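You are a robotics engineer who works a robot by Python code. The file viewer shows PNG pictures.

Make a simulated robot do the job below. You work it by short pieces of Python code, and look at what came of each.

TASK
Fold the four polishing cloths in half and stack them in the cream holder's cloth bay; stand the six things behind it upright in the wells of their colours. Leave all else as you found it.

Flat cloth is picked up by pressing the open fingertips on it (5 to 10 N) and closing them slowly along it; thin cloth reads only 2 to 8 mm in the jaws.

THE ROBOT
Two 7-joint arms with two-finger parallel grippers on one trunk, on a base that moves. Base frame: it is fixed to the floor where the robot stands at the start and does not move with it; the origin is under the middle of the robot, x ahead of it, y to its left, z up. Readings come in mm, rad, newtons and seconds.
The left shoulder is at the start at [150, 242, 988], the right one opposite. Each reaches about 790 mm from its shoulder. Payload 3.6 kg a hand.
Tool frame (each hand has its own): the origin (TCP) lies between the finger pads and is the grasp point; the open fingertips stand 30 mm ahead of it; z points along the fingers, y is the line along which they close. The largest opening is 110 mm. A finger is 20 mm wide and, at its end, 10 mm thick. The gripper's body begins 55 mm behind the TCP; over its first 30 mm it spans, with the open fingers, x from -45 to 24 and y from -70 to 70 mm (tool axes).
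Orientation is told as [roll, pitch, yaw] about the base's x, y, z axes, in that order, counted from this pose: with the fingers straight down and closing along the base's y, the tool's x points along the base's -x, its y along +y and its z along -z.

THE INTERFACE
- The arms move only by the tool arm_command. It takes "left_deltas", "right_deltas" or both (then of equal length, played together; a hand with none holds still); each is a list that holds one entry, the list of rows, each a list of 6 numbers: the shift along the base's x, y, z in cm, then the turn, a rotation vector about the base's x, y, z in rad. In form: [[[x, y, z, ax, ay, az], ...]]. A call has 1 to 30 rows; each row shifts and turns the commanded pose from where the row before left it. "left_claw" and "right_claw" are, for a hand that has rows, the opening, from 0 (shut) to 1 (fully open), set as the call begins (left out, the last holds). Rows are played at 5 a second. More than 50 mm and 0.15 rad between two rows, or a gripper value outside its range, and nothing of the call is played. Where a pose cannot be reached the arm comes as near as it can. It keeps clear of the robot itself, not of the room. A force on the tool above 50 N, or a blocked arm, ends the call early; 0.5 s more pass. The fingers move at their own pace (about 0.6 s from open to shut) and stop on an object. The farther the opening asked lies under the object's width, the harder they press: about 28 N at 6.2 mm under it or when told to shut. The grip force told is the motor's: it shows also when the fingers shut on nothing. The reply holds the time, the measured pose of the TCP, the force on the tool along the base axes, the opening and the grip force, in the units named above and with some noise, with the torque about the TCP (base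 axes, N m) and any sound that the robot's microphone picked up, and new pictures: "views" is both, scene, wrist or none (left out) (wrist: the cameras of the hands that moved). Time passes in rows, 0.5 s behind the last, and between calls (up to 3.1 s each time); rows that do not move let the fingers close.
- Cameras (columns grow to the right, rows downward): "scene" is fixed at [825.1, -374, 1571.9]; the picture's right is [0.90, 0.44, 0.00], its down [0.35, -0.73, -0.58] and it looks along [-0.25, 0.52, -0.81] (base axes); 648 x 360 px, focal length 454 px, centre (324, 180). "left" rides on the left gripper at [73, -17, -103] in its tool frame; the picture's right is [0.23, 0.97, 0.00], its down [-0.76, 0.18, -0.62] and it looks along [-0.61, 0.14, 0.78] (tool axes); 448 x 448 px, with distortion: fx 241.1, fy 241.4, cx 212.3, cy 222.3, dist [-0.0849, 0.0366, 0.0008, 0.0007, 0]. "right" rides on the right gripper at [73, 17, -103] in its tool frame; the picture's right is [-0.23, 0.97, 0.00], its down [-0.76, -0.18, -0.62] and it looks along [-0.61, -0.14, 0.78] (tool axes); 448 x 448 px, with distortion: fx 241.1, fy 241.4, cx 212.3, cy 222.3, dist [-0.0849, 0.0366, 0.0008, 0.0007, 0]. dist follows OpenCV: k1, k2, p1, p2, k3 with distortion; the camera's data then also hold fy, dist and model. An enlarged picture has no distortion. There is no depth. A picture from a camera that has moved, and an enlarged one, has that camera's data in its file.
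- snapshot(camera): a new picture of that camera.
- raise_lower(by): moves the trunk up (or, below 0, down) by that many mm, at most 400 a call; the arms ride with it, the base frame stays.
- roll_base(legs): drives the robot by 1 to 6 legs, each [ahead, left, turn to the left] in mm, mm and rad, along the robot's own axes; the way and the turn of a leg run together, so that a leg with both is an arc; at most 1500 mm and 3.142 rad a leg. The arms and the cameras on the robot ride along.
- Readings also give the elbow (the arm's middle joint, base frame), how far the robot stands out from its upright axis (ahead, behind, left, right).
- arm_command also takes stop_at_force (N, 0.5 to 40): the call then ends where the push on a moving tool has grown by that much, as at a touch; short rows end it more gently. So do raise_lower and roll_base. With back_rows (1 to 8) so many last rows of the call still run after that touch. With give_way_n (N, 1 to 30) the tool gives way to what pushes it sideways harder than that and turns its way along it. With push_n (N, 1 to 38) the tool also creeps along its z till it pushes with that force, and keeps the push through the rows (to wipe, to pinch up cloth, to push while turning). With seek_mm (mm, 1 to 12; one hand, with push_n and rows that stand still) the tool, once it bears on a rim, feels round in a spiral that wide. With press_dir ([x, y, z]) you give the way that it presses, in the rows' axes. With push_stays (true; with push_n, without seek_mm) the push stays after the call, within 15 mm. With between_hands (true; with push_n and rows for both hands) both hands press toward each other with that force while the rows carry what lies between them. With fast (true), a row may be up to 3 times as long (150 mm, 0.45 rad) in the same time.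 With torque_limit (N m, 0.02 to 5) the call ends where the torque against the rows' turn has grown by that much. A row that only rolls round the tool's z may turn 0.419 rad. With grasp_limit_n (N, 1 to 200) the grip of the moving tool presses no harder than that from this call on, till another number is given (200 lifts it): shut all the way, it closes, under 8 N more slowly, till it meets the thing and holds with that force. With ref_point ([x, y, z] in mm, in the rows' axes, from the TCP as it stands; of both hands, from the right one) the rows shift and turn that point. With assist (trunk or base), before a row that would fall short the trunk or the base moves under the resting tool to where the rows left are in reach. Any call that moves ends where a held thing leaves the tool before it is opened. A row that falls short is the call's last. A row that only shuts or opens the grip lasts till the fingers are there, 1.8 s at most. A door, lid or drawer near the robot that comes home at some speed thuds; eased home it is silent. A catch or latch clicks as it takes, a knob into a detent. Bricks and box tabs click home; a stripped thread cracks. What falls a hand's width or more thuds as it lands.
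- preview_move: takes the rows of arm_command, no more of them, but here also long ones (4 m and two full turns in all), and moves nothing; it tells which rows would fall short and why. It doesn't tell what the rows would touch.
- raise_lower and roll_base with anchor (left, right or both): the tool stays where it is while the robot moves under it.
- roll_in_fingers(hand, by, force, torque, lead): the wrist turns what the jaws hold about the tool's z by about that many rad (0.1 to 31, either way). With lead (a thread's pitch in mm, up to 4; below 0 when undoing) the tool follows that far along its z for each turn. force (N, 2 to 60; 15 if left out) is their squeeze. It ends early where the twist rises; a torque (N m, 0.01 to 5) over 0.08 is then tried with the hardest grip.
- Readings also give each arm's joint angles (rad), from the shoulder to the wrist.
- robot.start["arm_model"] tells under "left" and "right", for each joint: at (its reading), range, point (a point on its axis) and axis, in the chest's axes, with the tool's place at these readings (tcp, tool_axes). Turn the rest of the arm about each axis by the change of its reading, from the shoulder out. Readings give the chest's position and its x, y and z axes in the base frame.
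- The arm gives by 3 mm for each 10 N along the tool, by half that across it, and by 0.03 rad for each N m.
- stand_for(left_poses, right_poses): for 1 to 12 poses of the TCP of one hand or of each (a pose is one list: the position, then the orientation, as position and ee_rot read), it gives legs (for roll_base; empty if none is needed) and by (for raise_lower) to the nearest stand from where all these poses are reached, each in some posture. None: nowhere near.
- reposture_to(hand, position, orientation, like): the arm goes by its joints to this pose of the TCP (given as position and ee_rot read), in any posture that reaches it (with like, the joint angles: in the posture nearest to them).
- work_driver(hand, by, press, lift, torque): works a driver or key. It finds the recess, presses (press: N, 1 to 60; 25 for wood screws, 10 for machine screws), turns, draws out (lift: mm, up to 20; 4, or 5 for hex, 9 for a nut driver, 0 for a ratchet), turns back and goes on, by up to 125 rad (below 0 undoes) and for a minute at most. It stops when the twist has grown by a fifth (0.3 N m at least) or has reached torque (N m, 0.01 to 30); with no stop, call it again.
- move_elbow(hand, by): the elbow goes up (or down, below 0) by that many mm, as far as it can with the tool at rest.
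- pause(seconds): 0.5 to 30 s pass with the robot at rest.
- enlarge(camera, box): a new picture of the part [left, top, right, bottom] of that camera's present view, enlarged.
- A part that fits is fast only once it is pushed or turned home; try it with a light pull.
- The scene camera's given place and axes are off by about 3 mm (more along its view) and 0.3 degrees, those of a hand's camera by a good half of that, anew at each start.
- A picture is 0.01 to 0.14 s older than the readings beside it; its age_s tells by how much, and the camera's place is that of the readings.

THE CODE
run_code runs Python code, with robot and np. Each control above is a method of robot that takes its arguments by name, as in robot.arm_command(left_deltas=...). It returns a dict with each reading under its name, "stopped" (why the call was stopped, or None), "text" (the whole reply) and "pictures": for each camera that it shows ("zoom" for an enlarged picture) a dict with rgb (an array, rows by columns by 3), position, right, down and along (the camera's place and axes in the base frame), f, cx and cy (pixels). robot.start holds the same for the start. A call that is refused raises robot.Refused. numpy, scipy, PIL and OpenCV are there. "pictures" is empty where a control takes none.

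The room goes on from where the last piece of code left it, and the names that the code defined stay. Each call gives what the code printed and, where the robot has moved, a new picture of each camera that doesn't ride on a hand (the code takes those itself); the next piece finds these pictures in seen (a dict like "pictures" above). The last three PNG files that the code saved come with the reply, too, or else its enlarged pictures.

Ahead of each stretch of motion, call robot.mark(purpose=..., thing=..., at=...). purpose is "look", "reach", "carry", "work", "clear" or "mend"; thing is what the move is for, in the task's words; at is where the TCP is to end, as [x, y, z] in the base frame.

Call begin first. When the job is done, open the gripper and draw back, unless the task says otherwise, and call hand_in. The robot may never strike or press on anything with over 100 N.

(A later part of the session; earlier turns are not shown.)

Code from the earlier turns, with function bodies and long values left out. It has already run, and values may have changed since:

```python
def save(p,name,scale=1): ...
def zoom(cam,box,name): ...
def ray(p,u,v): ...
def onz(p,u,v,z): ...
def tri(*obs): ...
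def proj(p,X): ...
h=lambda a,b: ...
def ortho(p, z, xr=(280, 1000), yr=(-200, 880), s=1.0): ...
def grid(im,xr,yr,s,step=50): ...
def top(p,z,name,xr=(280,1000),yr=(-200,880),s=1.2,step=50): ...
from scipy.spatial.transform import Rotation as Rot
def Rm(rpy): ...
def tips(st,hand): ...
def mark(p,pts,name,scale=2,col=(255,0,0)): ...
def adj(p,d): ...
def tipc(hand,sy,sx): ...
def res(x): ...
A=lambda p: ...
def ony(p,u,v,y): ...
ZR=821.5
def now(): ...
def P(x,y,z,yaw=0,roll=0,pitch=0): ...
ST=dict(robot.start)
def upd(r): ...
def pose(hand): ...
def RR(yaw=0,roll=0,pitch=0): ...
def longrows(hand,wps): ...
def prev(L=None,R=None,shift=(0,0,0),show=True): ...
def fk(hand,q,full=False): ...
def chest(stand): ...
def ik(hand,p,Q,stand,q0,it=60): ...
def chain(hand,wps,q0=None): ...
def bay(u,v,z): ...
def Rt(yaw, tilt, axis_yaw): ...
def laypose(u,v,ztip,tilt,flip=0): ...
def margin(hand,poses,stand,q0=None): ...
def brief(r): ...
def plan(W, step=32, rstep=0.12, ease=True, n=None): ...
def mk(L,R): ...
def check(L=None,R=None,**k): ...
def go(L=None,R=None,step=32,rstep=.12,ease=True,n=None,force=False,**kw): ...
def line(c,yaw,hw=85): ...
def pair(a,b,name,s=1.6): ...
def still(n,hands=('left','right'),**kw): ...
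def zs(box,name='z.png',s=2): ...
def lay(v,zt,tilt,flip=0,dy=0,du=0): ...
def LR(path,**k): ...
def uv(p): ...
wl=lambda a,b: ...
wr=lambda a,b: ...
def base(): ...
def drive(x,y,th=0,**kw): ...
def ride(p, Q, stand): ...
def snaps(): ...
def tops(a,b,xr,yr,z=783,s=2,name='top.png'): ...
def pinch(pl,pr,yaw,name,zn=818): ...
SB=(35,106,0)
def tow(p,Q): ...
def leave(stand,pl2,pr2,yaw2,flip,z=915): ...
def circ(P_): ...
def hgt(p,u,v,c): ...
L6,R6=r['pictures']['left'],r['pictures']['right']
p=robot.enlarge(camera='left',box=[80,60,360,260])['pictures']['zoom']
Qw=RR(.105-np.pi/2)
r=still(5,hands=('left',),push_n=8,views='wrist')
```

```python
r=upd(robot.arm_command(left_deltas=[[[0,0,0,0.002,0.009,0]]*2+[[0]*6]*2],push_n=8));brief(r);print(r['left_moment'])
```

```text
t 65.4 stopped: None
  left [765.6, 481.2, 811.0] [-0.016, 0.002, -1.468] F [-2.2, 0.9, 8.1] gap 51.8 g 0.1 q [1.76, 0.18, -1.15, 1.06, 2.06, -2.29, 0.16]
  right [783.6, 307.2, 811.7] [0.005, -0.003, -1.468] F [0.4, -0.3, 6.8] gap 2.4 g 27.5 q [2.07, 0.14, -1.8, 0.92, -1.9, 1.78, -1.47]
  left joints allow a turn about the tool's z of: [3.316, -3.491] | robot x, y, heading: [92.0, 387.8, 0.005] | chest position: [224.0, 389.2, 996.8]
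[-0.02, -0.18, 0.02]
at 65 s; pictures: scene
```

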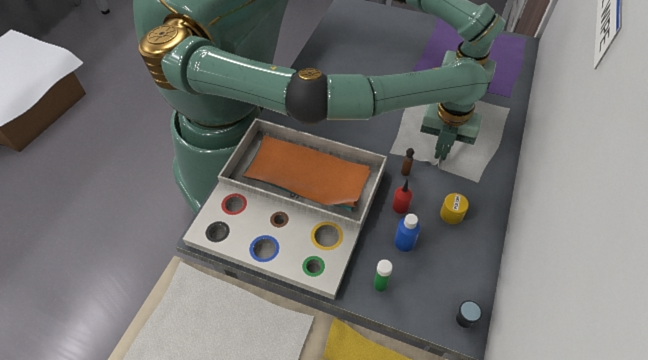

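```python
def lever(hd):
    F=np.array(ST[hd+'_force']);M=np.array(ST[hd+'_moment']);p,Q=pose(hd);Ft=Q.T@F;Mt=Q.T@M
    # where along the tool's y the push acts (mm)
    return (Mt[0]+0.03*Ft[1])/Ft[2]*1000
r=upd(robot.arm_command(left_deltas=[[[0,0,0,-0.001,-0.008,0]]+[[0]*6]*2],push_n=8));brief(r);print(r['left_moment'],lever('left'))
if abs(lever('left'))<17:
    r=still(6,hands=('left',),push_n=8,left_claw=0,grasp_limit_n=25,views='wrist');pair(r['pictures']['left'],robot.snapshot(camera='right')['pictures']['right'],'w.png')
```

```text
t 66.2 stopped: None
  left [765.5, 481.3, 811.0] [-0.012, 0.0, -1.468] F [-1.5, 0.9, 8.5] gap 51.8 g 0.0 q [1.75, 0.19, -1.15, 1.07, 2.06, -2.29, 0.16]
  right [783.6, 307.2, 811.7] [0.005, -0.003, -1.468] F [0.4, -0.1, 6.8] gap 2.4 g 28.1 q [2.07, 0.14, -1.8, 0.92, -1.9, 1.78, -1.47]
  left joints allow a turn about the tool's z of: [3.316, -3.491] | robot x, y, heading: [92.0, 387.8, 0.005] | chest position: [224.0, 389.2, 996.8]
[-0.05, 0.03, 0.02] 1.1878840778463928
t 69.0 stopped: None
  left [766.6, 481.6, 810.8] [-0.012, 0.005, -1.463] F [2.5, 0.7, 8.4] gap 2.4 g 28.4 q [1.76, 0.18, -1.15, 1.06, 2.06, -2.29, 0.17]
  right [783.7, 307.2, 811.7] [0.003, -0.003, -1.468] F [-0.4, -0.2, 7.1] gap 2.4 g 27.6 q [2.07, 0.14, -1.8, 0.92, -1.9, 1.78, -1.47]
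  left joints allow a turn about the tool's z of: [3.316, -3.491] | robot x, y, heading: [92.0, 387.8, 0.005] | chest position: [224.3, 389.2, 996.8]
at 69 s; pictures: scene, w.png
```

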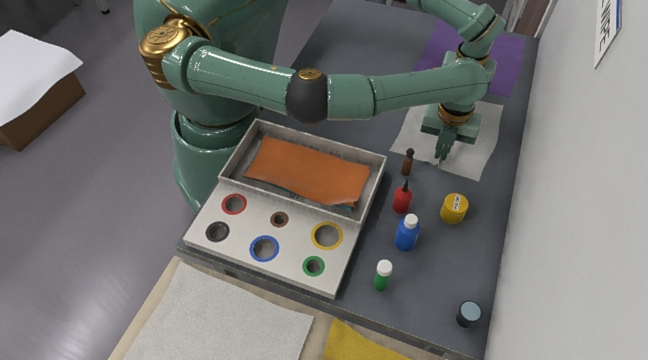

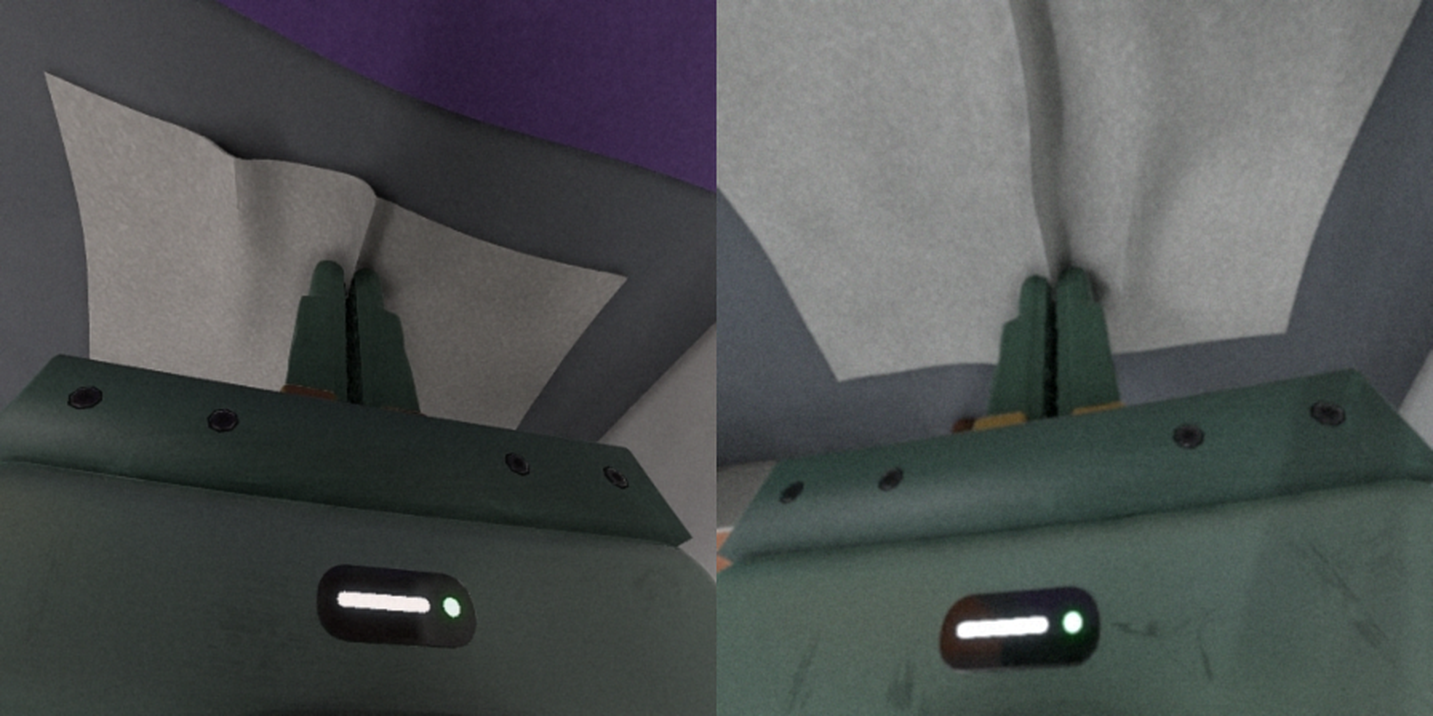

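```python
L7=r['pictures']['left'];R7=robot.snapshot(camera='right')['pictures']['right']
for p,hd,pts in((L7,'left',[wl(45,72),wl(90,350),wl(627,277),wl(520,425)]),(R7,'right',[wr(837,381),wr(720,190),wr(1286,333),wr(1345,150)])):
    pp,Q=pose(hd);print(hd,[(Q.T@(onz(p,*a,783)-pp))[:2].round() for a in pts])
def swing(zt,tow_y=40):
    pl,Ql=pose('left');pr,Qr=pose('right');a,b=lay(133,zt,0,1);a=ride(*a,SB);b=ride(*b,SB)
    c0=(pl+pr)/2;c1=(a[0]+b[0])/2;d0=(pl-pr)/2;d1=(a[0]-b[0])/2
    a0,a1=np.arctan2(d0[1],d0[0]),np.arctan2(d1[1],d1[0]);r0,r1=np.linalg.norm(d0[:2]),np.linalg.norm(d1[:2])
    L=[(pl+[0,0,55],Ql)];R=[(pr+[0,0,55],Qr)]
    rl=Rot.from_matrix(a[1]@Ql.T).as_rotvec();rr=Rot.from_matrix(b[1]@Qr.T).as_rotvec()
    for f,g,zf in[(0.0,.08,.85),(.12,.22,1),(.28,.38,1),(.46,.55,1),(.64,.71,1),(.82,.86,1),(1,1,1)]:
        c=c0+(c1-c0)*[g,g,zf];an=a0+(a1-a0)*f;d=(r0+(r1-r0)*f)*np.array([np.cos(an),np.sin(an),0]);d[2]=d0[2]
        L.append((c+d,Rot.from_rotvec(rl*f).as_matrix()@Ql));R.append((c-d,Rot.from_rotvec(rr*f).as_matrix()@Qr))
    return L,R
HW=87.3
L,R=swing(910);print(np.array([a for a,b in L]).round(),np.array([a for a,b in R]).round());check(L,R,step=24,rstep=.1)
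```

```text
left [array([  50., -100.]), array([ -54., -104.]), array([ 33., 106.]), array([-53., 107.])]
right [array([ -21., -111.]), array([  66., -101.]), array([-41.,  92.]), array([ 30., 102.])]
[[767. 482. 866.]
 [751. 494. 920.]
 [741. 514. 939.]
 [732. 532. 939.]
 [721. 545. 939.]
 [707. 550. 939.]
 [689. 551. 939.]
 [666. 547. 939.]] [[784. 307. 867.]
 [768. 319. 921.]
 [724. 341. 940.]
 [671. 370. 940.]
 [617. 409. 940.]
 [569. 451. 940.]
 [529. 496. 940.]
 [499. 541. 940.]]
22 rows: every row is in reach
at 69 s; pictures: scene
```

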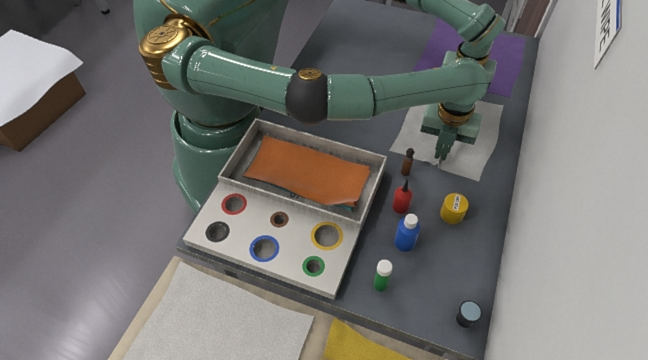

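```python
robot.mark(purpose='work',thing='white polishing cloth (fold in half)',at=[float(v) for v in L[-1][0]])
r=go(L,R,step=24,rstep=.1)
assert min(r['left_finger_gap'],r['right_finger_gap'])>1.5
robot.mark(purpose='carry',thing='white polishing cloth',at=[float(v) for v in lay(-37,814,.45,1)[0][0]])
drive(*SB)
L8,R8=snaps();pair(L8,R8,'w.png');zs([225,50,425,190])
```

```text
t 74.0 stopped: None
  left [665.1, 547.6, 934.7] [-0.002, 0.0, -3.066] F [-0.2, -0.2, -0.4] gap 2.4 g 27.7 q [2.08, 0.58, -1.32, 1.65, 2.62, -2.4, -1.05]
  right [499.3, 540.2, 936.1] [-0.003, 0.007, -3.06] F [0.4, 0.6, 0.3] gap 2.4 g 28.2 q [2.25, -0.26, -1.4, 1.46, -2.01, 2.09, 0.96]
  left joints allow a turn about the tool's z of: [2.269, -4.887] | right joints allow a turn about the tool's z of: [2.443, -4.014] | robot x, y, heading: [92.0, 387.8, 0.005] | chest position: [225.2, 389.3, 996.9]
t 76.7 stopped: None
  left [604.4, 265.7, 935.6] [-0.002, 0.0, -3.063] F [-0.3, 0.0, -0.3] gap 2.4 g 28.0 q [2.08, 0.58, -1.32, 1.65, 2.63, -2.4, -1.05]
  right [438.9, 258.1, 936.5] [-0.003, 0.007, -3.056] F [0.1, 0.0, -0.2] gap 2.4 g 27.7 q [2.25, -0.26, -1.4, 1.46, -2.01, 2.09, 0.96]
  robot x, y, heading: [31.6, 105.8, -0.001] | chest position: [165.3, 106.4, 996.8]
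at 79 s; pictures: scene, w.png, z.png
```

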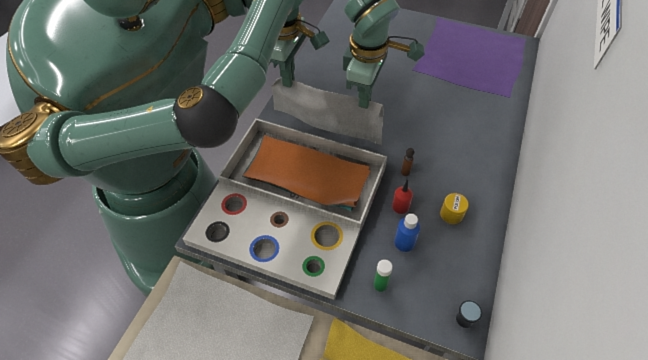

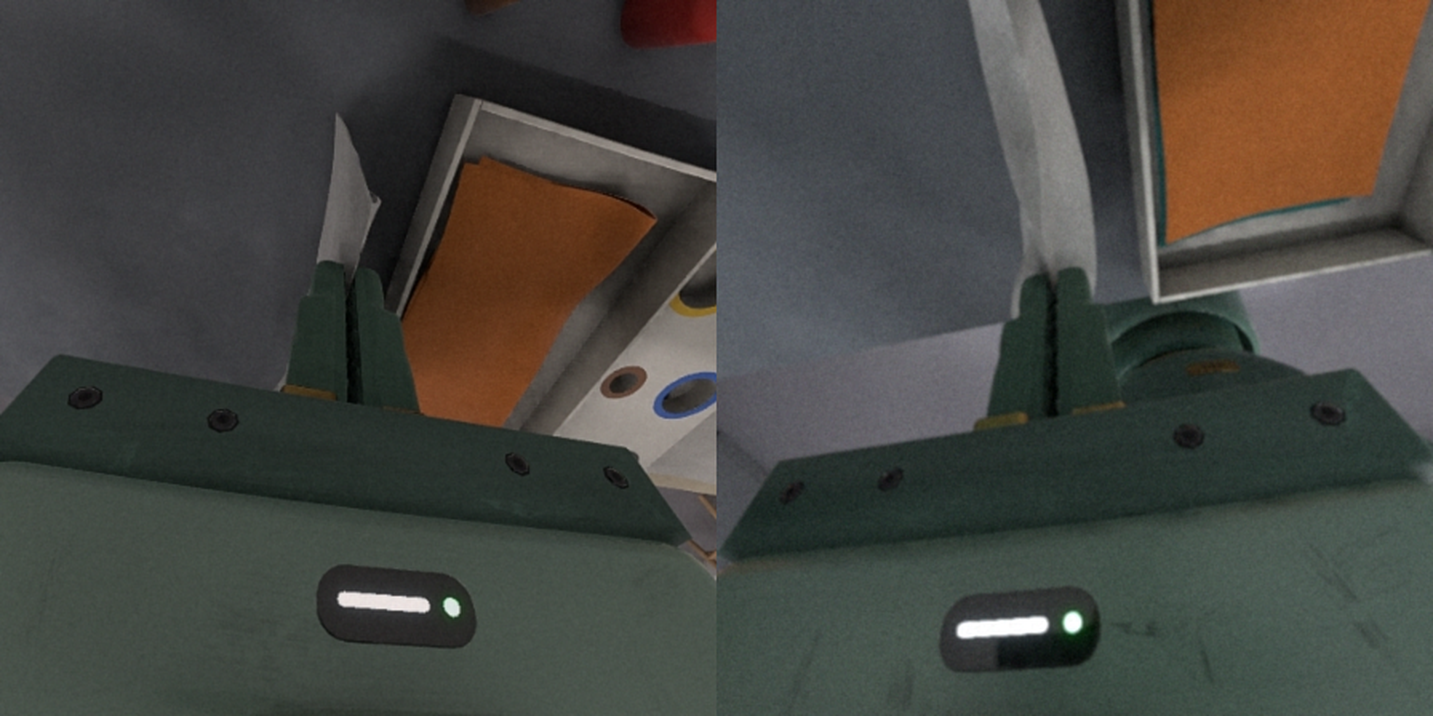

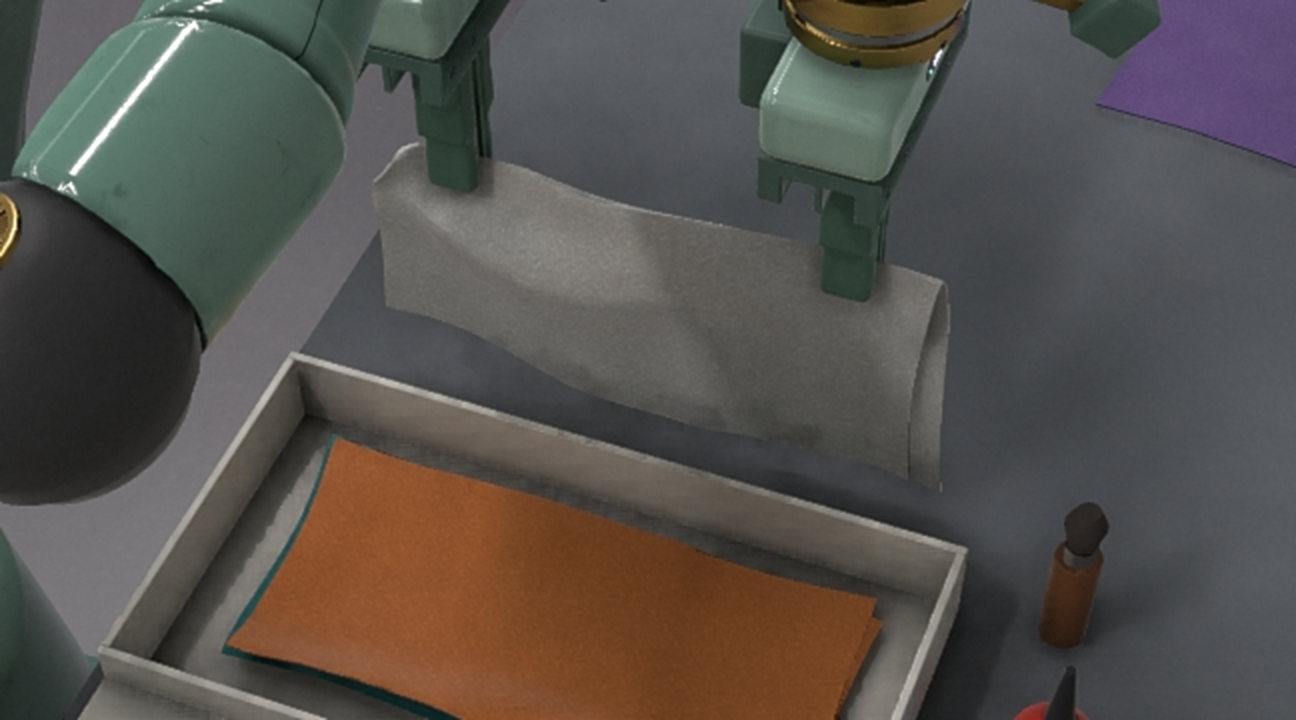

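```python
print('L far-left outer (154.5,87.3):',uv(onz(L8,*wl(456,95),ZR)),' R near-left outer (-154.5,87.3):',uv(onz(R8,*wr(1153,302),ZR)))
HW=88.6
Lp,Rp=LR([(83,893,.1),(33,862,.25),(-5,834,.38),(-38,814,.45)],flip=1);check(Lp,Rp,step=16,rstep=.06)
```

```text
L far-left outer (154.5,87.3): [153.07  91.96]  R near-left outer (-154.5,87.3): [-149.97   88.34]
15 rows: every row is in reach
at 79 s; pictures: scene
```

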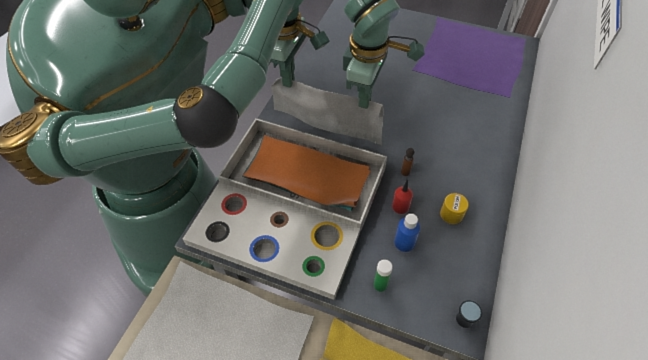

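```python
OFF={'left':np.array([-2.,3,-1]),'right':np.array([4.,1.5,0])};HW=87.8
Lp,Rp=LR([(83,893,.1),(33,862,.25),(-5,834,.38),(-38,814,.45)],flip=1)
r=go(Lp,Rp,step=16,rstep=.06,views='wrist');pair(r['pictures']['left'],r['pictures']['right'],'w.png')
zs([205,105,405,235])
```

```text
t 82.4 stopped: None
  left [622.9, 86.3, 839.9] [-0.449, 0.005, -3.063] F [-2.5, -0.2, -0.7] gap 2.4 g 27.9 q [2.08, -0.23, -1.72, 0.92, 2.59, -2.49, -0.99]
  right [454.1, 71.5, 840.9] [-0.445, 0.002, -3.065] F [1.7, 0.5, 0.2] gap 2.4 g 27.8 q [1.71, 0.61, -1.24, 2.29, -2.1, 1.68, 1.06]
  left joints allow a turn about the tool's z of: [2.269, -4.363] | right joints allow a turn about the tool's z of: [2.443, -4.189] | robot x, y, heading: [31.6, 105.7, 0.001] | chest position: [165.6, 106.8, 996.4]
at 82 s; pictures: scene, w.png, z.png
```

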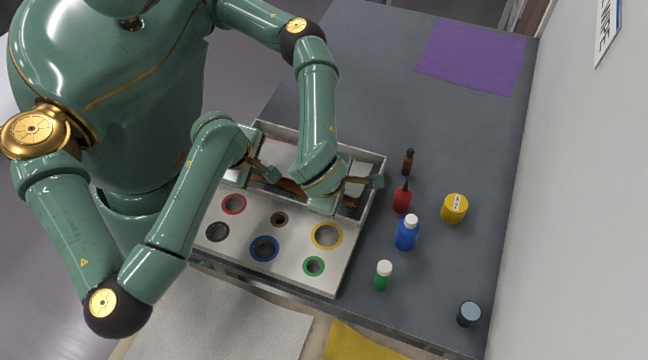

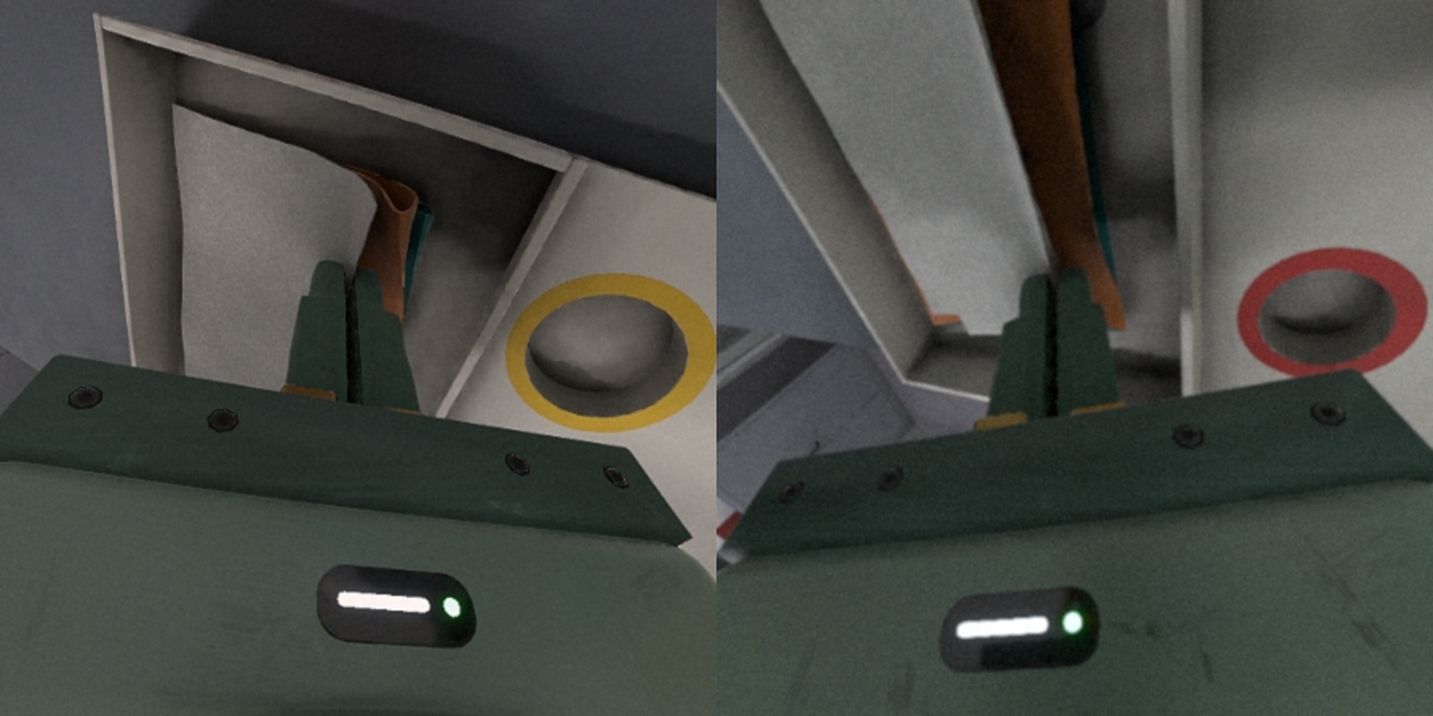

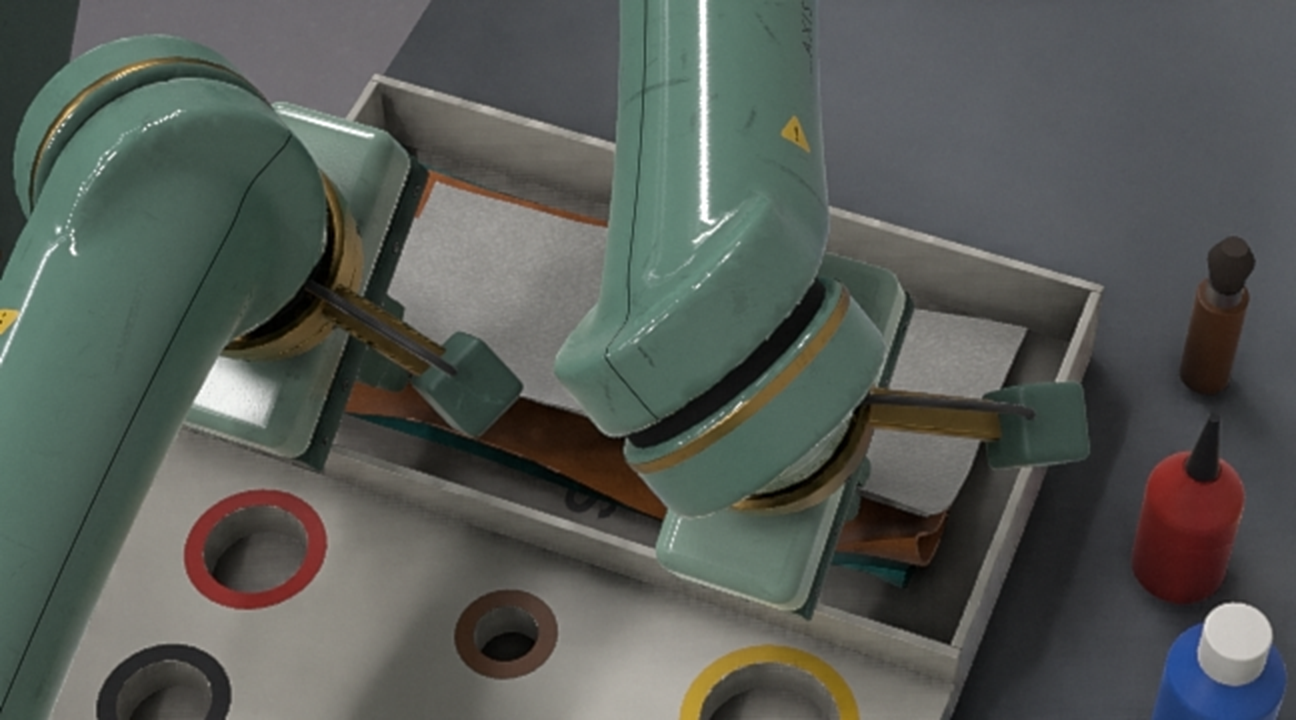

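```python
YP=.045;pl2,pr2=line((753,682),YP+np.pi/2,85);stand=(85,555,.16)
L,R=leave(stand,pl2,pr2,YP-np.pi/2,1,z=940);print([a.round() for a,b in L],[a.round() for a,b in R])
assert check(L,R,step=26)
robot.mark(purpose='clear',thing='white polishing cloth',at=[float(v) for v in L[-1][0]])
still(2,left_claw=.2,right_claw=.2)
L,R=leave(stand,pl2,pr2,YP-np.pi/2,1,z=940)
r=go(L,R,step=26,views='wrist');L9,R9=r['pictures']['left'],r['pictures']['right']
robot.mark(purpose='reach',thing='purple polishing cloth',at=[float(pl2[0]),float(pl2[1]),812])
drive(*stand)
L10,R10=snaps();tops(L10,R10,(590,930),(510,860));zs([205,105,405,235])
```

```text
[array([624.,  65., 885.]), array([685., 129., 930.]), array([714., 195., 941.]), array([724., 213., 940.])] [array([456.,  50., 886.]), array([500.,  28., 930.]), array([604.,  16., 941.]), array([705.,  44., 940.])]
16 rows: every row is in reach
t 83.5 stopped: None
  left [623.1, 86.7, 840.2] [-0.449, 0.004, -3.063] F [-0.2, -0.4, -0.5] gap 22.4 g 0.0 q [2.08, -0.22, -1.72, 0.92, 2.59, -2.49, -0.99]
  right [453.8, 71.6, 840.6] [-0.445, 0.002, -3.065] F [0.0, 0.3, 0.0] gap 22.4 g 0.0 q [1.71, 0.61, -1.24, 2.29, -2.1, 1.68, 1.06]
  left joints allow a turn about the tool's z of: [2.269, -4.363] | right joints allow a turn about the tool's z of: [2.443, -4.189] | robot x, y, heading: [31.6, 105.7, 0.001] | chest position: [165.7, 106.5, 996.3]
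t 87.2 stopped: None
  left [723.8, 211.9, 940.2] [-0.002, -0.003, -1.684] F [-0.3, -0.4, -0.2] gap 22.4 g 0.1 q [2.26, 0.14, -1.72, 0.8, 2.6, -2.12, -0.3]
  right [705.6, 42.9, 939.8] [-0.007, -0.002, -1.679] F [0.1, 0.2, 0.2] gap 22.4 g 0.2 q [2.29, 0.09, -1.76, 0.87, -1.9, 2.07, -1.4]
  left joints allow a turn about the tool's z of: [3.142, -3.491] | right joints allow a turn about the tool's z of: [4.712, -1.571] | robot x, y, heading: [31.6, 105.7, 0.001] | chest position: [165.7, 106.6, 996.3]
t 89.9 stopped: None
  left [715.0, 764.6, 940.2] [-0.002, -0.004, -1.532] F [-0.2, -0.1, -1.0] gap 22.4 g 0.1 q [2.26, 0.14, -1.72, 0.8, 2.6, -2.12, -0.3]
  right [723.2, 595.1, 939.7] [-0.005, -0.002, -1.527] F [0.0, -0.1, 0.2] gap 22.4 g 0.1 q [2.29, 0.09, -1.76, 0.87, -1.9, 2.07, -1.4]
  robot x, y, heading: [47.1, 554.4, 0.161] | chest position: [179.2, 574.9, 996.3]
at 90 s; pictures: scene, top.png, z.png
```

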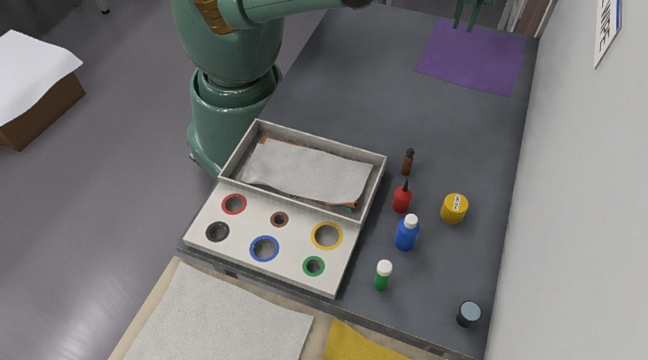

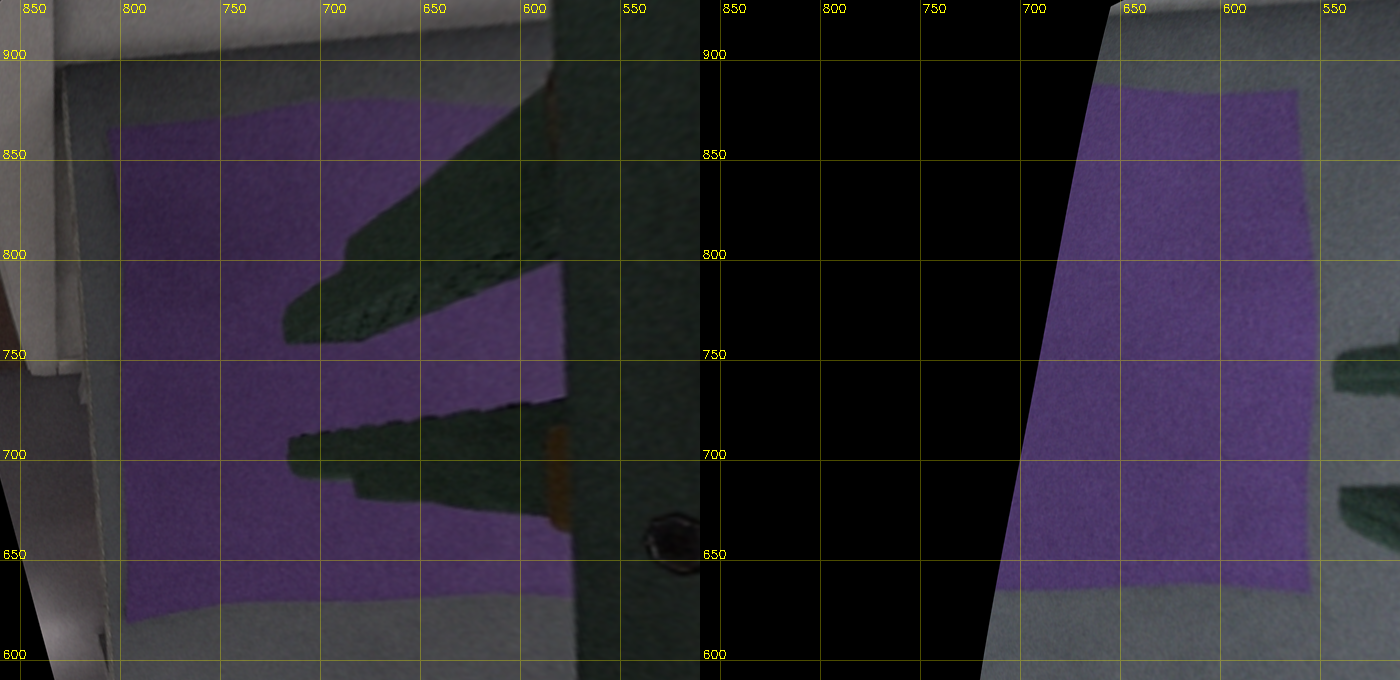

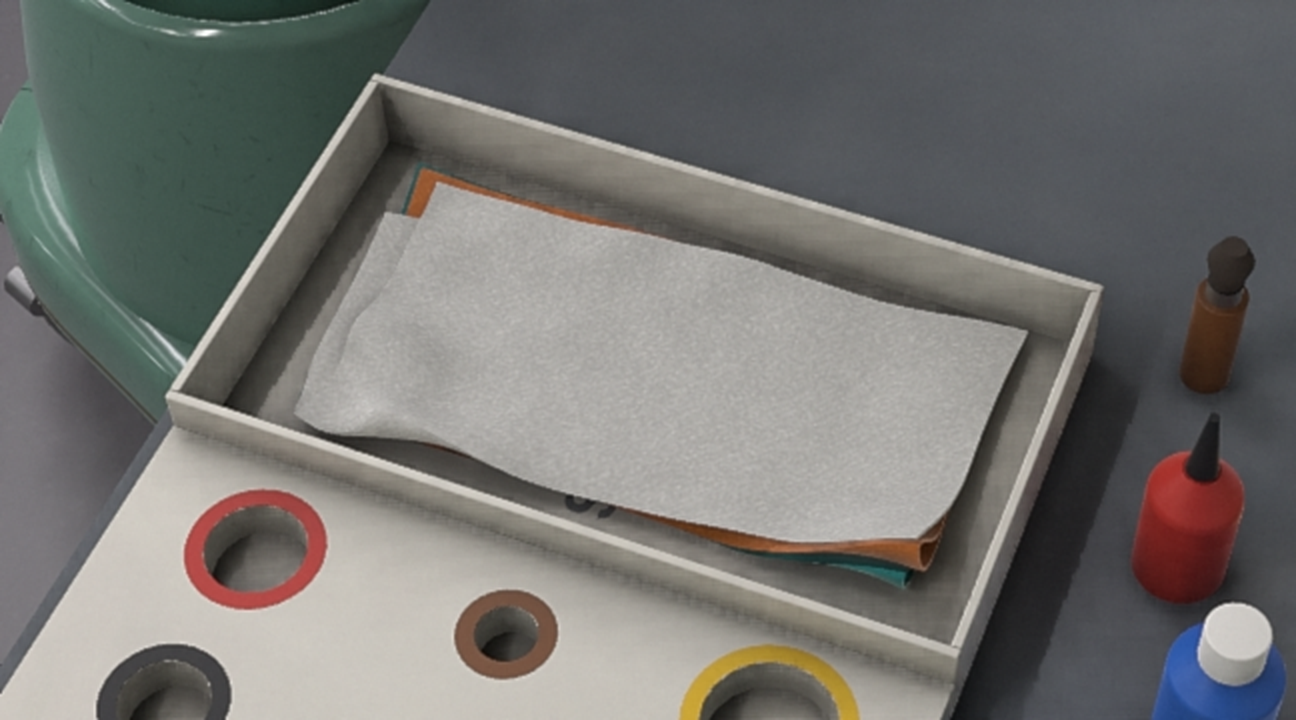

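```python
yw=.065-np.pi/2;QL=RR(yw,-.010);QR=RR(yw,0.0)
pl=(744.5,761);pr=(756.5,591)
check([((*pl,880),QL),((*pl,808),QL),((*pl,870),QL),((pl[0]-15,pl[1],925),QL)],[((*pr,880),QR),((*pr,808),QR),((*pr,870),QR),((pr[0]-15,pr[1],925),QR)])
for hd,p in(('left',pl),('right',pr)): print(margin(hd,[((*p,z),RR(yw)) for z in(900,812,870)],base(),np.array(ST[hd+'_joint angles']))[0])
```

```text
10 rows: every row is in reach
[-0.08  0.08  0.01]
[0.09 0.21 0.15]
at 90 s; pictures: scene
```

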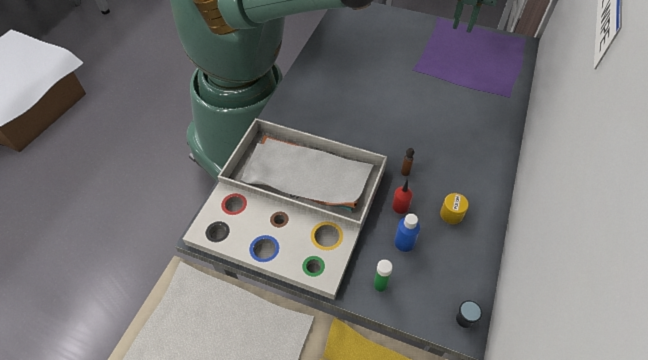

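```python
go([((*pl,865),QL),((*pl,818),QL)],[((*pr,865),QR),((*pr,818),QR)],step=26,left_claw=.44,right_claw=.44)
robot.mark(purpose='work',thing='purple polishing cloth',at=[744.5,761,811])
r=still(5,push_n=8);print(lever('left'),lever('right'),r['left_moment'],r['right_moment'])
```

```text
t 91.6 stopped: None
  left [744.4, 761.3, 818.3] [-0.01, 0.0, -1.506] F [-0.4, 0.0, -0.2] gap 48.3 g 0.0 q [2.02, 0.04, -1.7, 0.61, 2.34, -1.9, -0.48]
  right [755.4, 591.8, 818.2] [0.0, -0.002, -1.506] F [0.1, 0.1, 0.0] gap 48.3 g 0.1 q [2.06, 0.07, -1.78, 0.77, -1.93, 1.83, -1.37]
  left joints allow a turn about the tool's z of: [2.618, -3.665] | right joints allow a turn about the tool's z of: [4.538, -1.571] | robot x, y, heading: [47.1, 554.4, 0.161] | chest position: [179.1, 575.4, 996.3]
t 92.7 stopped: None
  left [743.9, 761.5, 809.1] [-0.009, -0.003, -1.506] F [0.5, -0.6, 9.8] gap 48.3 g 0.2 q [2.0, 0.04, -1.7, 0.61, 2.31, -1.88, -0.5]
  right [755.8, 591.7, 811.2] [0.004, 0.002, -1.506] F [3.6, 2.0, 9.0] gap 48.1 g 0.0 q [2.04, 0.07, -1.78, 0.76, -1.93, 1.82, -1.37]
  left joints allow a turn about the tool's z of: [2.618, -3.665] | right joints allow a turn about the tool's z of: [4.538, -1.571] | robot x, y, heading: [47.1, 554.4, 0.161] | chest position: [178.1, 575.4, 996.9]
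-10.901591718615322 -24.77382537649096 [-0.09, 0.09, -0.02] [0.0, 0.11, 0.0]
at 93 s; pictures: scene
```

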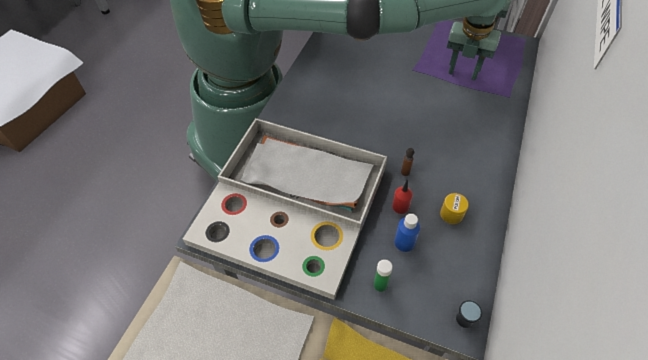

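```python
r=upd(robot.arm_command(left_deltas=[[[0,0,0,0,0.003,0],[0]*6,[0]*6]],right_deltas=[[[0,0,0,0,0.007,0],[0]*6,[0]*6]],push_n=8));brief(r);print(lever('left'),lever('right'))
if max(abs(lever('left')),abs(lever('right')))<15:
    r=still(6,push_n=8,left_claw=0,right_claw=0,grasp_limit_n=25,views='wrist');pair(r['pictures']['left'],r['pictures']['right'],'w.png')
```

```text
t 93.5 stopped: None
  left [743.9, 761.5, 809.1] [-0.01, -0.003, -1.506] F [0.1, 0.2, 8.0] gap 48.3 g 0.0 q [2.0, 0.04, -1.7, 0.61, 2.32, -1.88, -0.5]
  right [756.0, 591.7, 811.2] [0.0, 0.0, -1.506] F [2.3, 1.5, 7.3] gap 48.3 g 0.1 q [2.04, 0.06, -1.78, 0.76, -1.93, 1.82, -1.37]
  left joints allow a turn about the tool's z of: [2.618, -3.665] | right joints allow a turn about the tool's z of: [4.538, -1.571] | robot x, y, heading: [47.1, 554.4, 0.161] | chest position: [178.4, 575.4, 996.4]
-9.504085642429793 -6.919992606571306
t 96.3 stopped: None
  left [744.0, 761.1, 809.2] [-0.004, 0.0, -1.504] F [4.7, -0.4, 8.5] gap 2.4 g 25.9 q [2.0, 0.04, -1.7, 0.63, 2.3, -1.88, -0.49]
  right [755.4, 591.8, 811.2] [-0.004, 0.002, -1.511] F [-1.3, -0.6, 8.8] gap 2.4 g 28.0 q [2.04, 0.06, -1.78, 0.75, -1.93, 1.82, -1.37]
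  left joints allow a turn about the tool's z of: [2.618, -3.665] | right joints allow a turn about the tool's z of: [4.538, -1.571] | robot x, y, heading: [47.1, 554.4, 0.161] | chest position: [178.3, 575.2, 996.5]
at 96 s; pictures: scene, w.png
```

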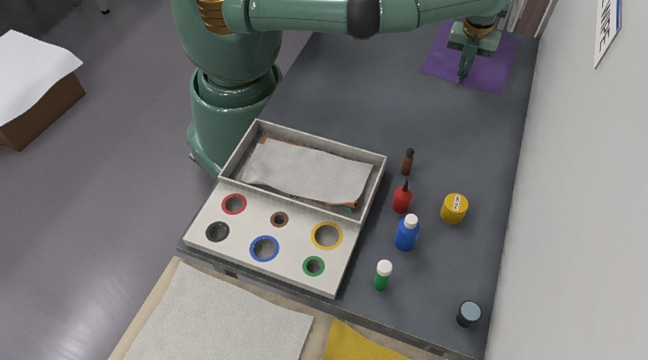

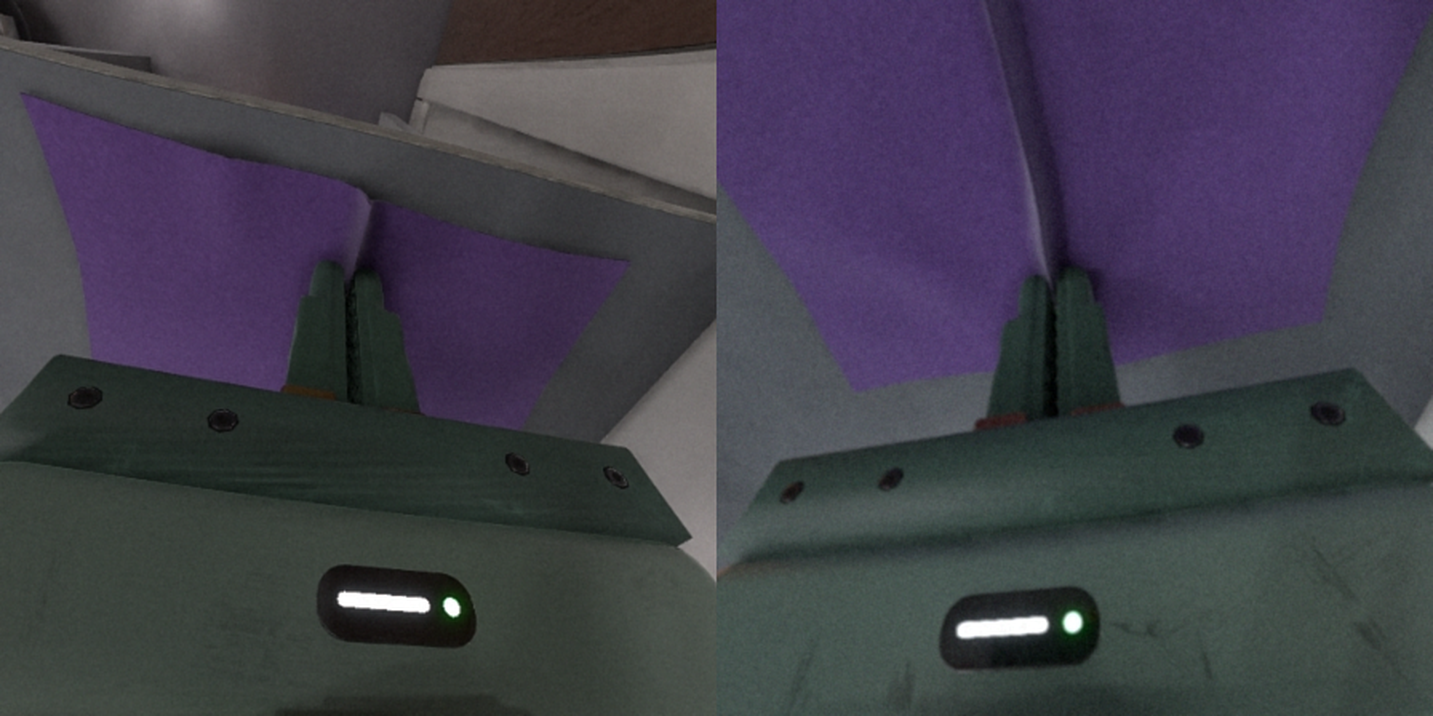

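```python
L7,R7=r['pictures']['left'],r['pictures']['right']
for p,hd,pts in((L7,'left',[wl(22,92),wl(90,350),wl(630,262),wl(525,425)]),(R7,'right',[wr(855,391),wr(720,185),wr(1322,322),wr(1375,150)])):
    pp,Q=pose(hd);print(hd,[(Q.T@(onz(p,*a,pp[2]-28.5)-pp))[:2].round() for a in pts])
def drive(x,y,th=0,**kw):
    bx,by,bt=base();d=np.array([x-bx,y-by]);c,s=np.cos(bt),np.sin(bt);d=np.array([c*d[0]+s*d[1],-s*d[0]+c*d[1]]);t=th-bt
    if abs(t)>1e-4: d=np.linalg.solve(np.array([[np.sin(t),np.cos(t)-1],[1-np.cos(t),np.sin(t)]])/t,d)
    r=upd(robot.roll_base(legs=[[float(d[0]),float(d[1]),float(t)]],**kw));brief(r);return r
HW=84.2
L,R=swing(910);print(np.array([a for a,b in L]).round()[[1,3,5,7]],np.array([a for a,b in R]).round()[[1,3,5,7]])
robot.mark(purpose='work',thing='purple polishing cloth (fold in half)',at=[float(v) for v in L[-1][0]])
r=go(L,R,step=24,rstep=.1)
assert min(r['left_finger_gap'],r['right_finger_gap'])>1.5
robot.mark(purpose='carry',thing='purple polishing cloth',at=[float(v) for v in lay(-38,818,.45,1)[0][0]])
drive(*SB)
L8,R8=snaps();pair(L8,R8,'w.png');zs([225,50,425,190])
```

```text
left [array([  44., -107.]), array([ -54., -103.]), array([ 38., 104.]), array([-55., 112.])]
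right [array([ -30., -107.]), array([  67., -100.]), array([-38., 107.]), array([ 28., 111.])]
[[725. 770. 919.]
 [685. 798. 938.]
 [639. 811. 938.]
 [587. 806. 938.]] [[736. 601. 921.]
 [632. 639. 940.]
 [518. 698. 940.]
 [430. 766. 940.]]
t 101.1 stopped: None
  left [587.5, 806.7, 934.4] [-0.007, 0.0, -2.911] F [-0.2, -0.2, -0.6] gap 2.4 g 25.6 q [2.11, 0.6, -1.37, 1.66, 2.62, -2.36, -1.1]
  right [430.2, 766.5, 936.6] [-0.004, -0.002, -2.901] F [0.4, 0.0, -0.3] gap 2.4 g 28.2 q [2.23, -0.25, -1.38, 1.45, -2.04, 2.12, 0.94]
  left joints allow a turn about the tool's z of: [2.269, -4.887] | right joints allow a turn about the tool's z of: [2.443, -4.014] | robot x, y, heading: [47.1, 554.4, 0.161] | chest position: [179.2, 575.5, 996.5]
t 104.3 stopped: None
  left [606.4, 266.4, 934.3] [-0.005, 0.0, -3.066] F [-0.3, 0.2, -0.8] gap 2.4 g 26.1 q [2.11, 0.6, -1.37, 1.66, 2.62, -2.36, -1.1]
  right [445.3, 251.5, 936.4] [-0.002, -0.002, -3.058] F [0.1, 0.4, -0.3] gap 2.4 g 28.3 q [2.23, -0.25, -1.38, 1.45, -2.04, 2.12, 0.93]
  robot x, y, heading: [34.2, 103.8, -0.003] | chest position: [167.1, 102.4, 996.5]
at 106 s; pictures: scene, w.png, z.png
```

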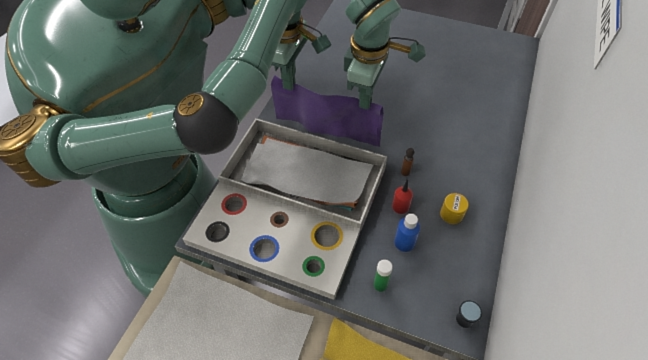

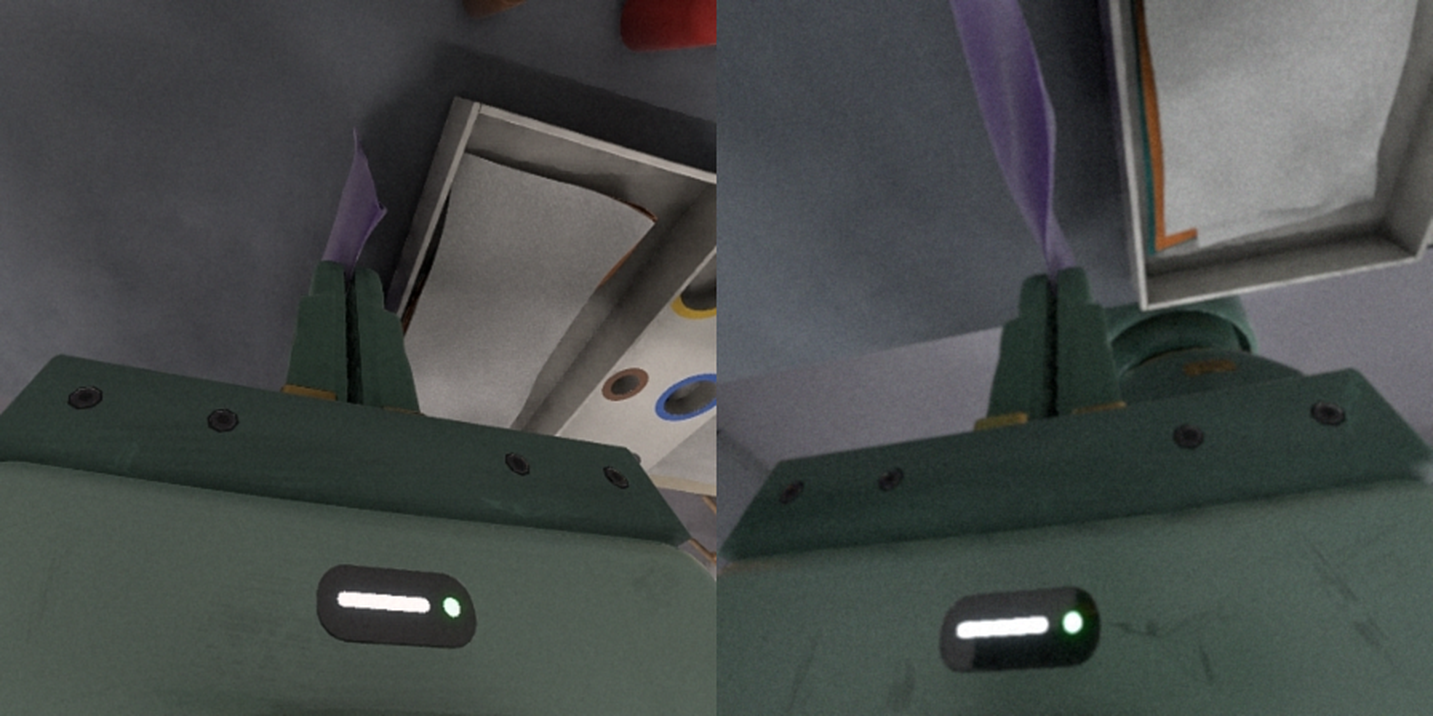

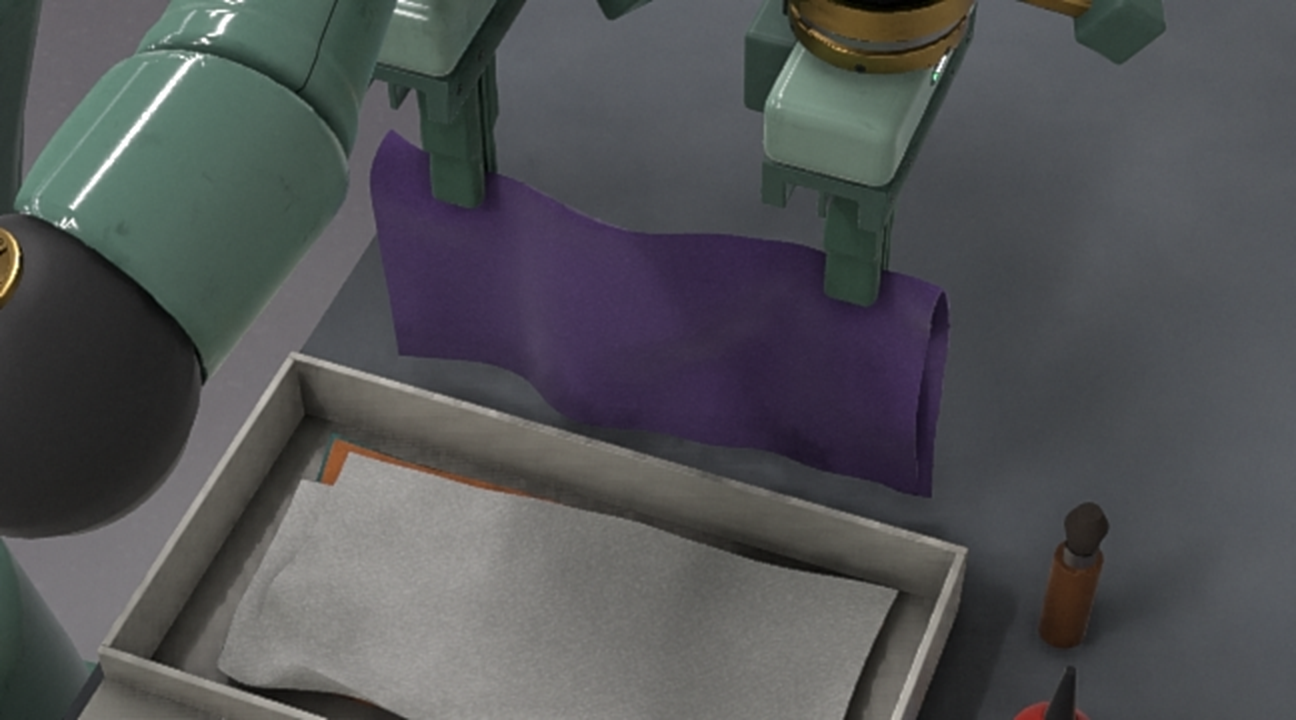

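```python
print('white near corners',uv(onz(R8,*wr(1164,235),793)),uv(onz(R8,*wr(1198,247),792)))
HW=85.4
Lp,Rp=LR([(83,893,.1),(33,863,.25),(-6,837,.38),(-42,819,.47)],flip=1)
r=go(Lp,Rp,step=16,rstep=.06,views='wrist');pair(r['pictures']['left'],r['pictures']['right'],'w.png')
L11,R11=r['pictures']['left'],r['pictures']['right']
zs([205,105,405,235])
```

```text
white near corners [-114.05   65.03] [-127.79   42.5 ]
t 108.9 stopped: None
  left [620.4, 80.3, 844.9] [-0.469, 0.0, -3.068] F [-1.4, 0.0, -0.6] gap 2.4 g 25.9 q [2.1, -0.23, -1.75, 0.92, 2.63, -2.5, -0.97]
  right [457.0, 66.0, 846.3] [-0.468, 0.002, -3.066] F [1.2, 0.3, -0.2] gap 2.4 g 28.0 q [1.67, 0.6, -1.18, 2.28, -2.11, 1.71, 1.04]
  left joints allow a turn about the tool's z of: [2.269, -4.363] | right joints allow a turn about the tool's z of: [2.443, -4.189] | robot x, y, heading: [34.2, 103.7, -0.003] | chest position: [167.1, 101.6, 996.7]
at 109 s; pictures: scene, w.png, z.png
```

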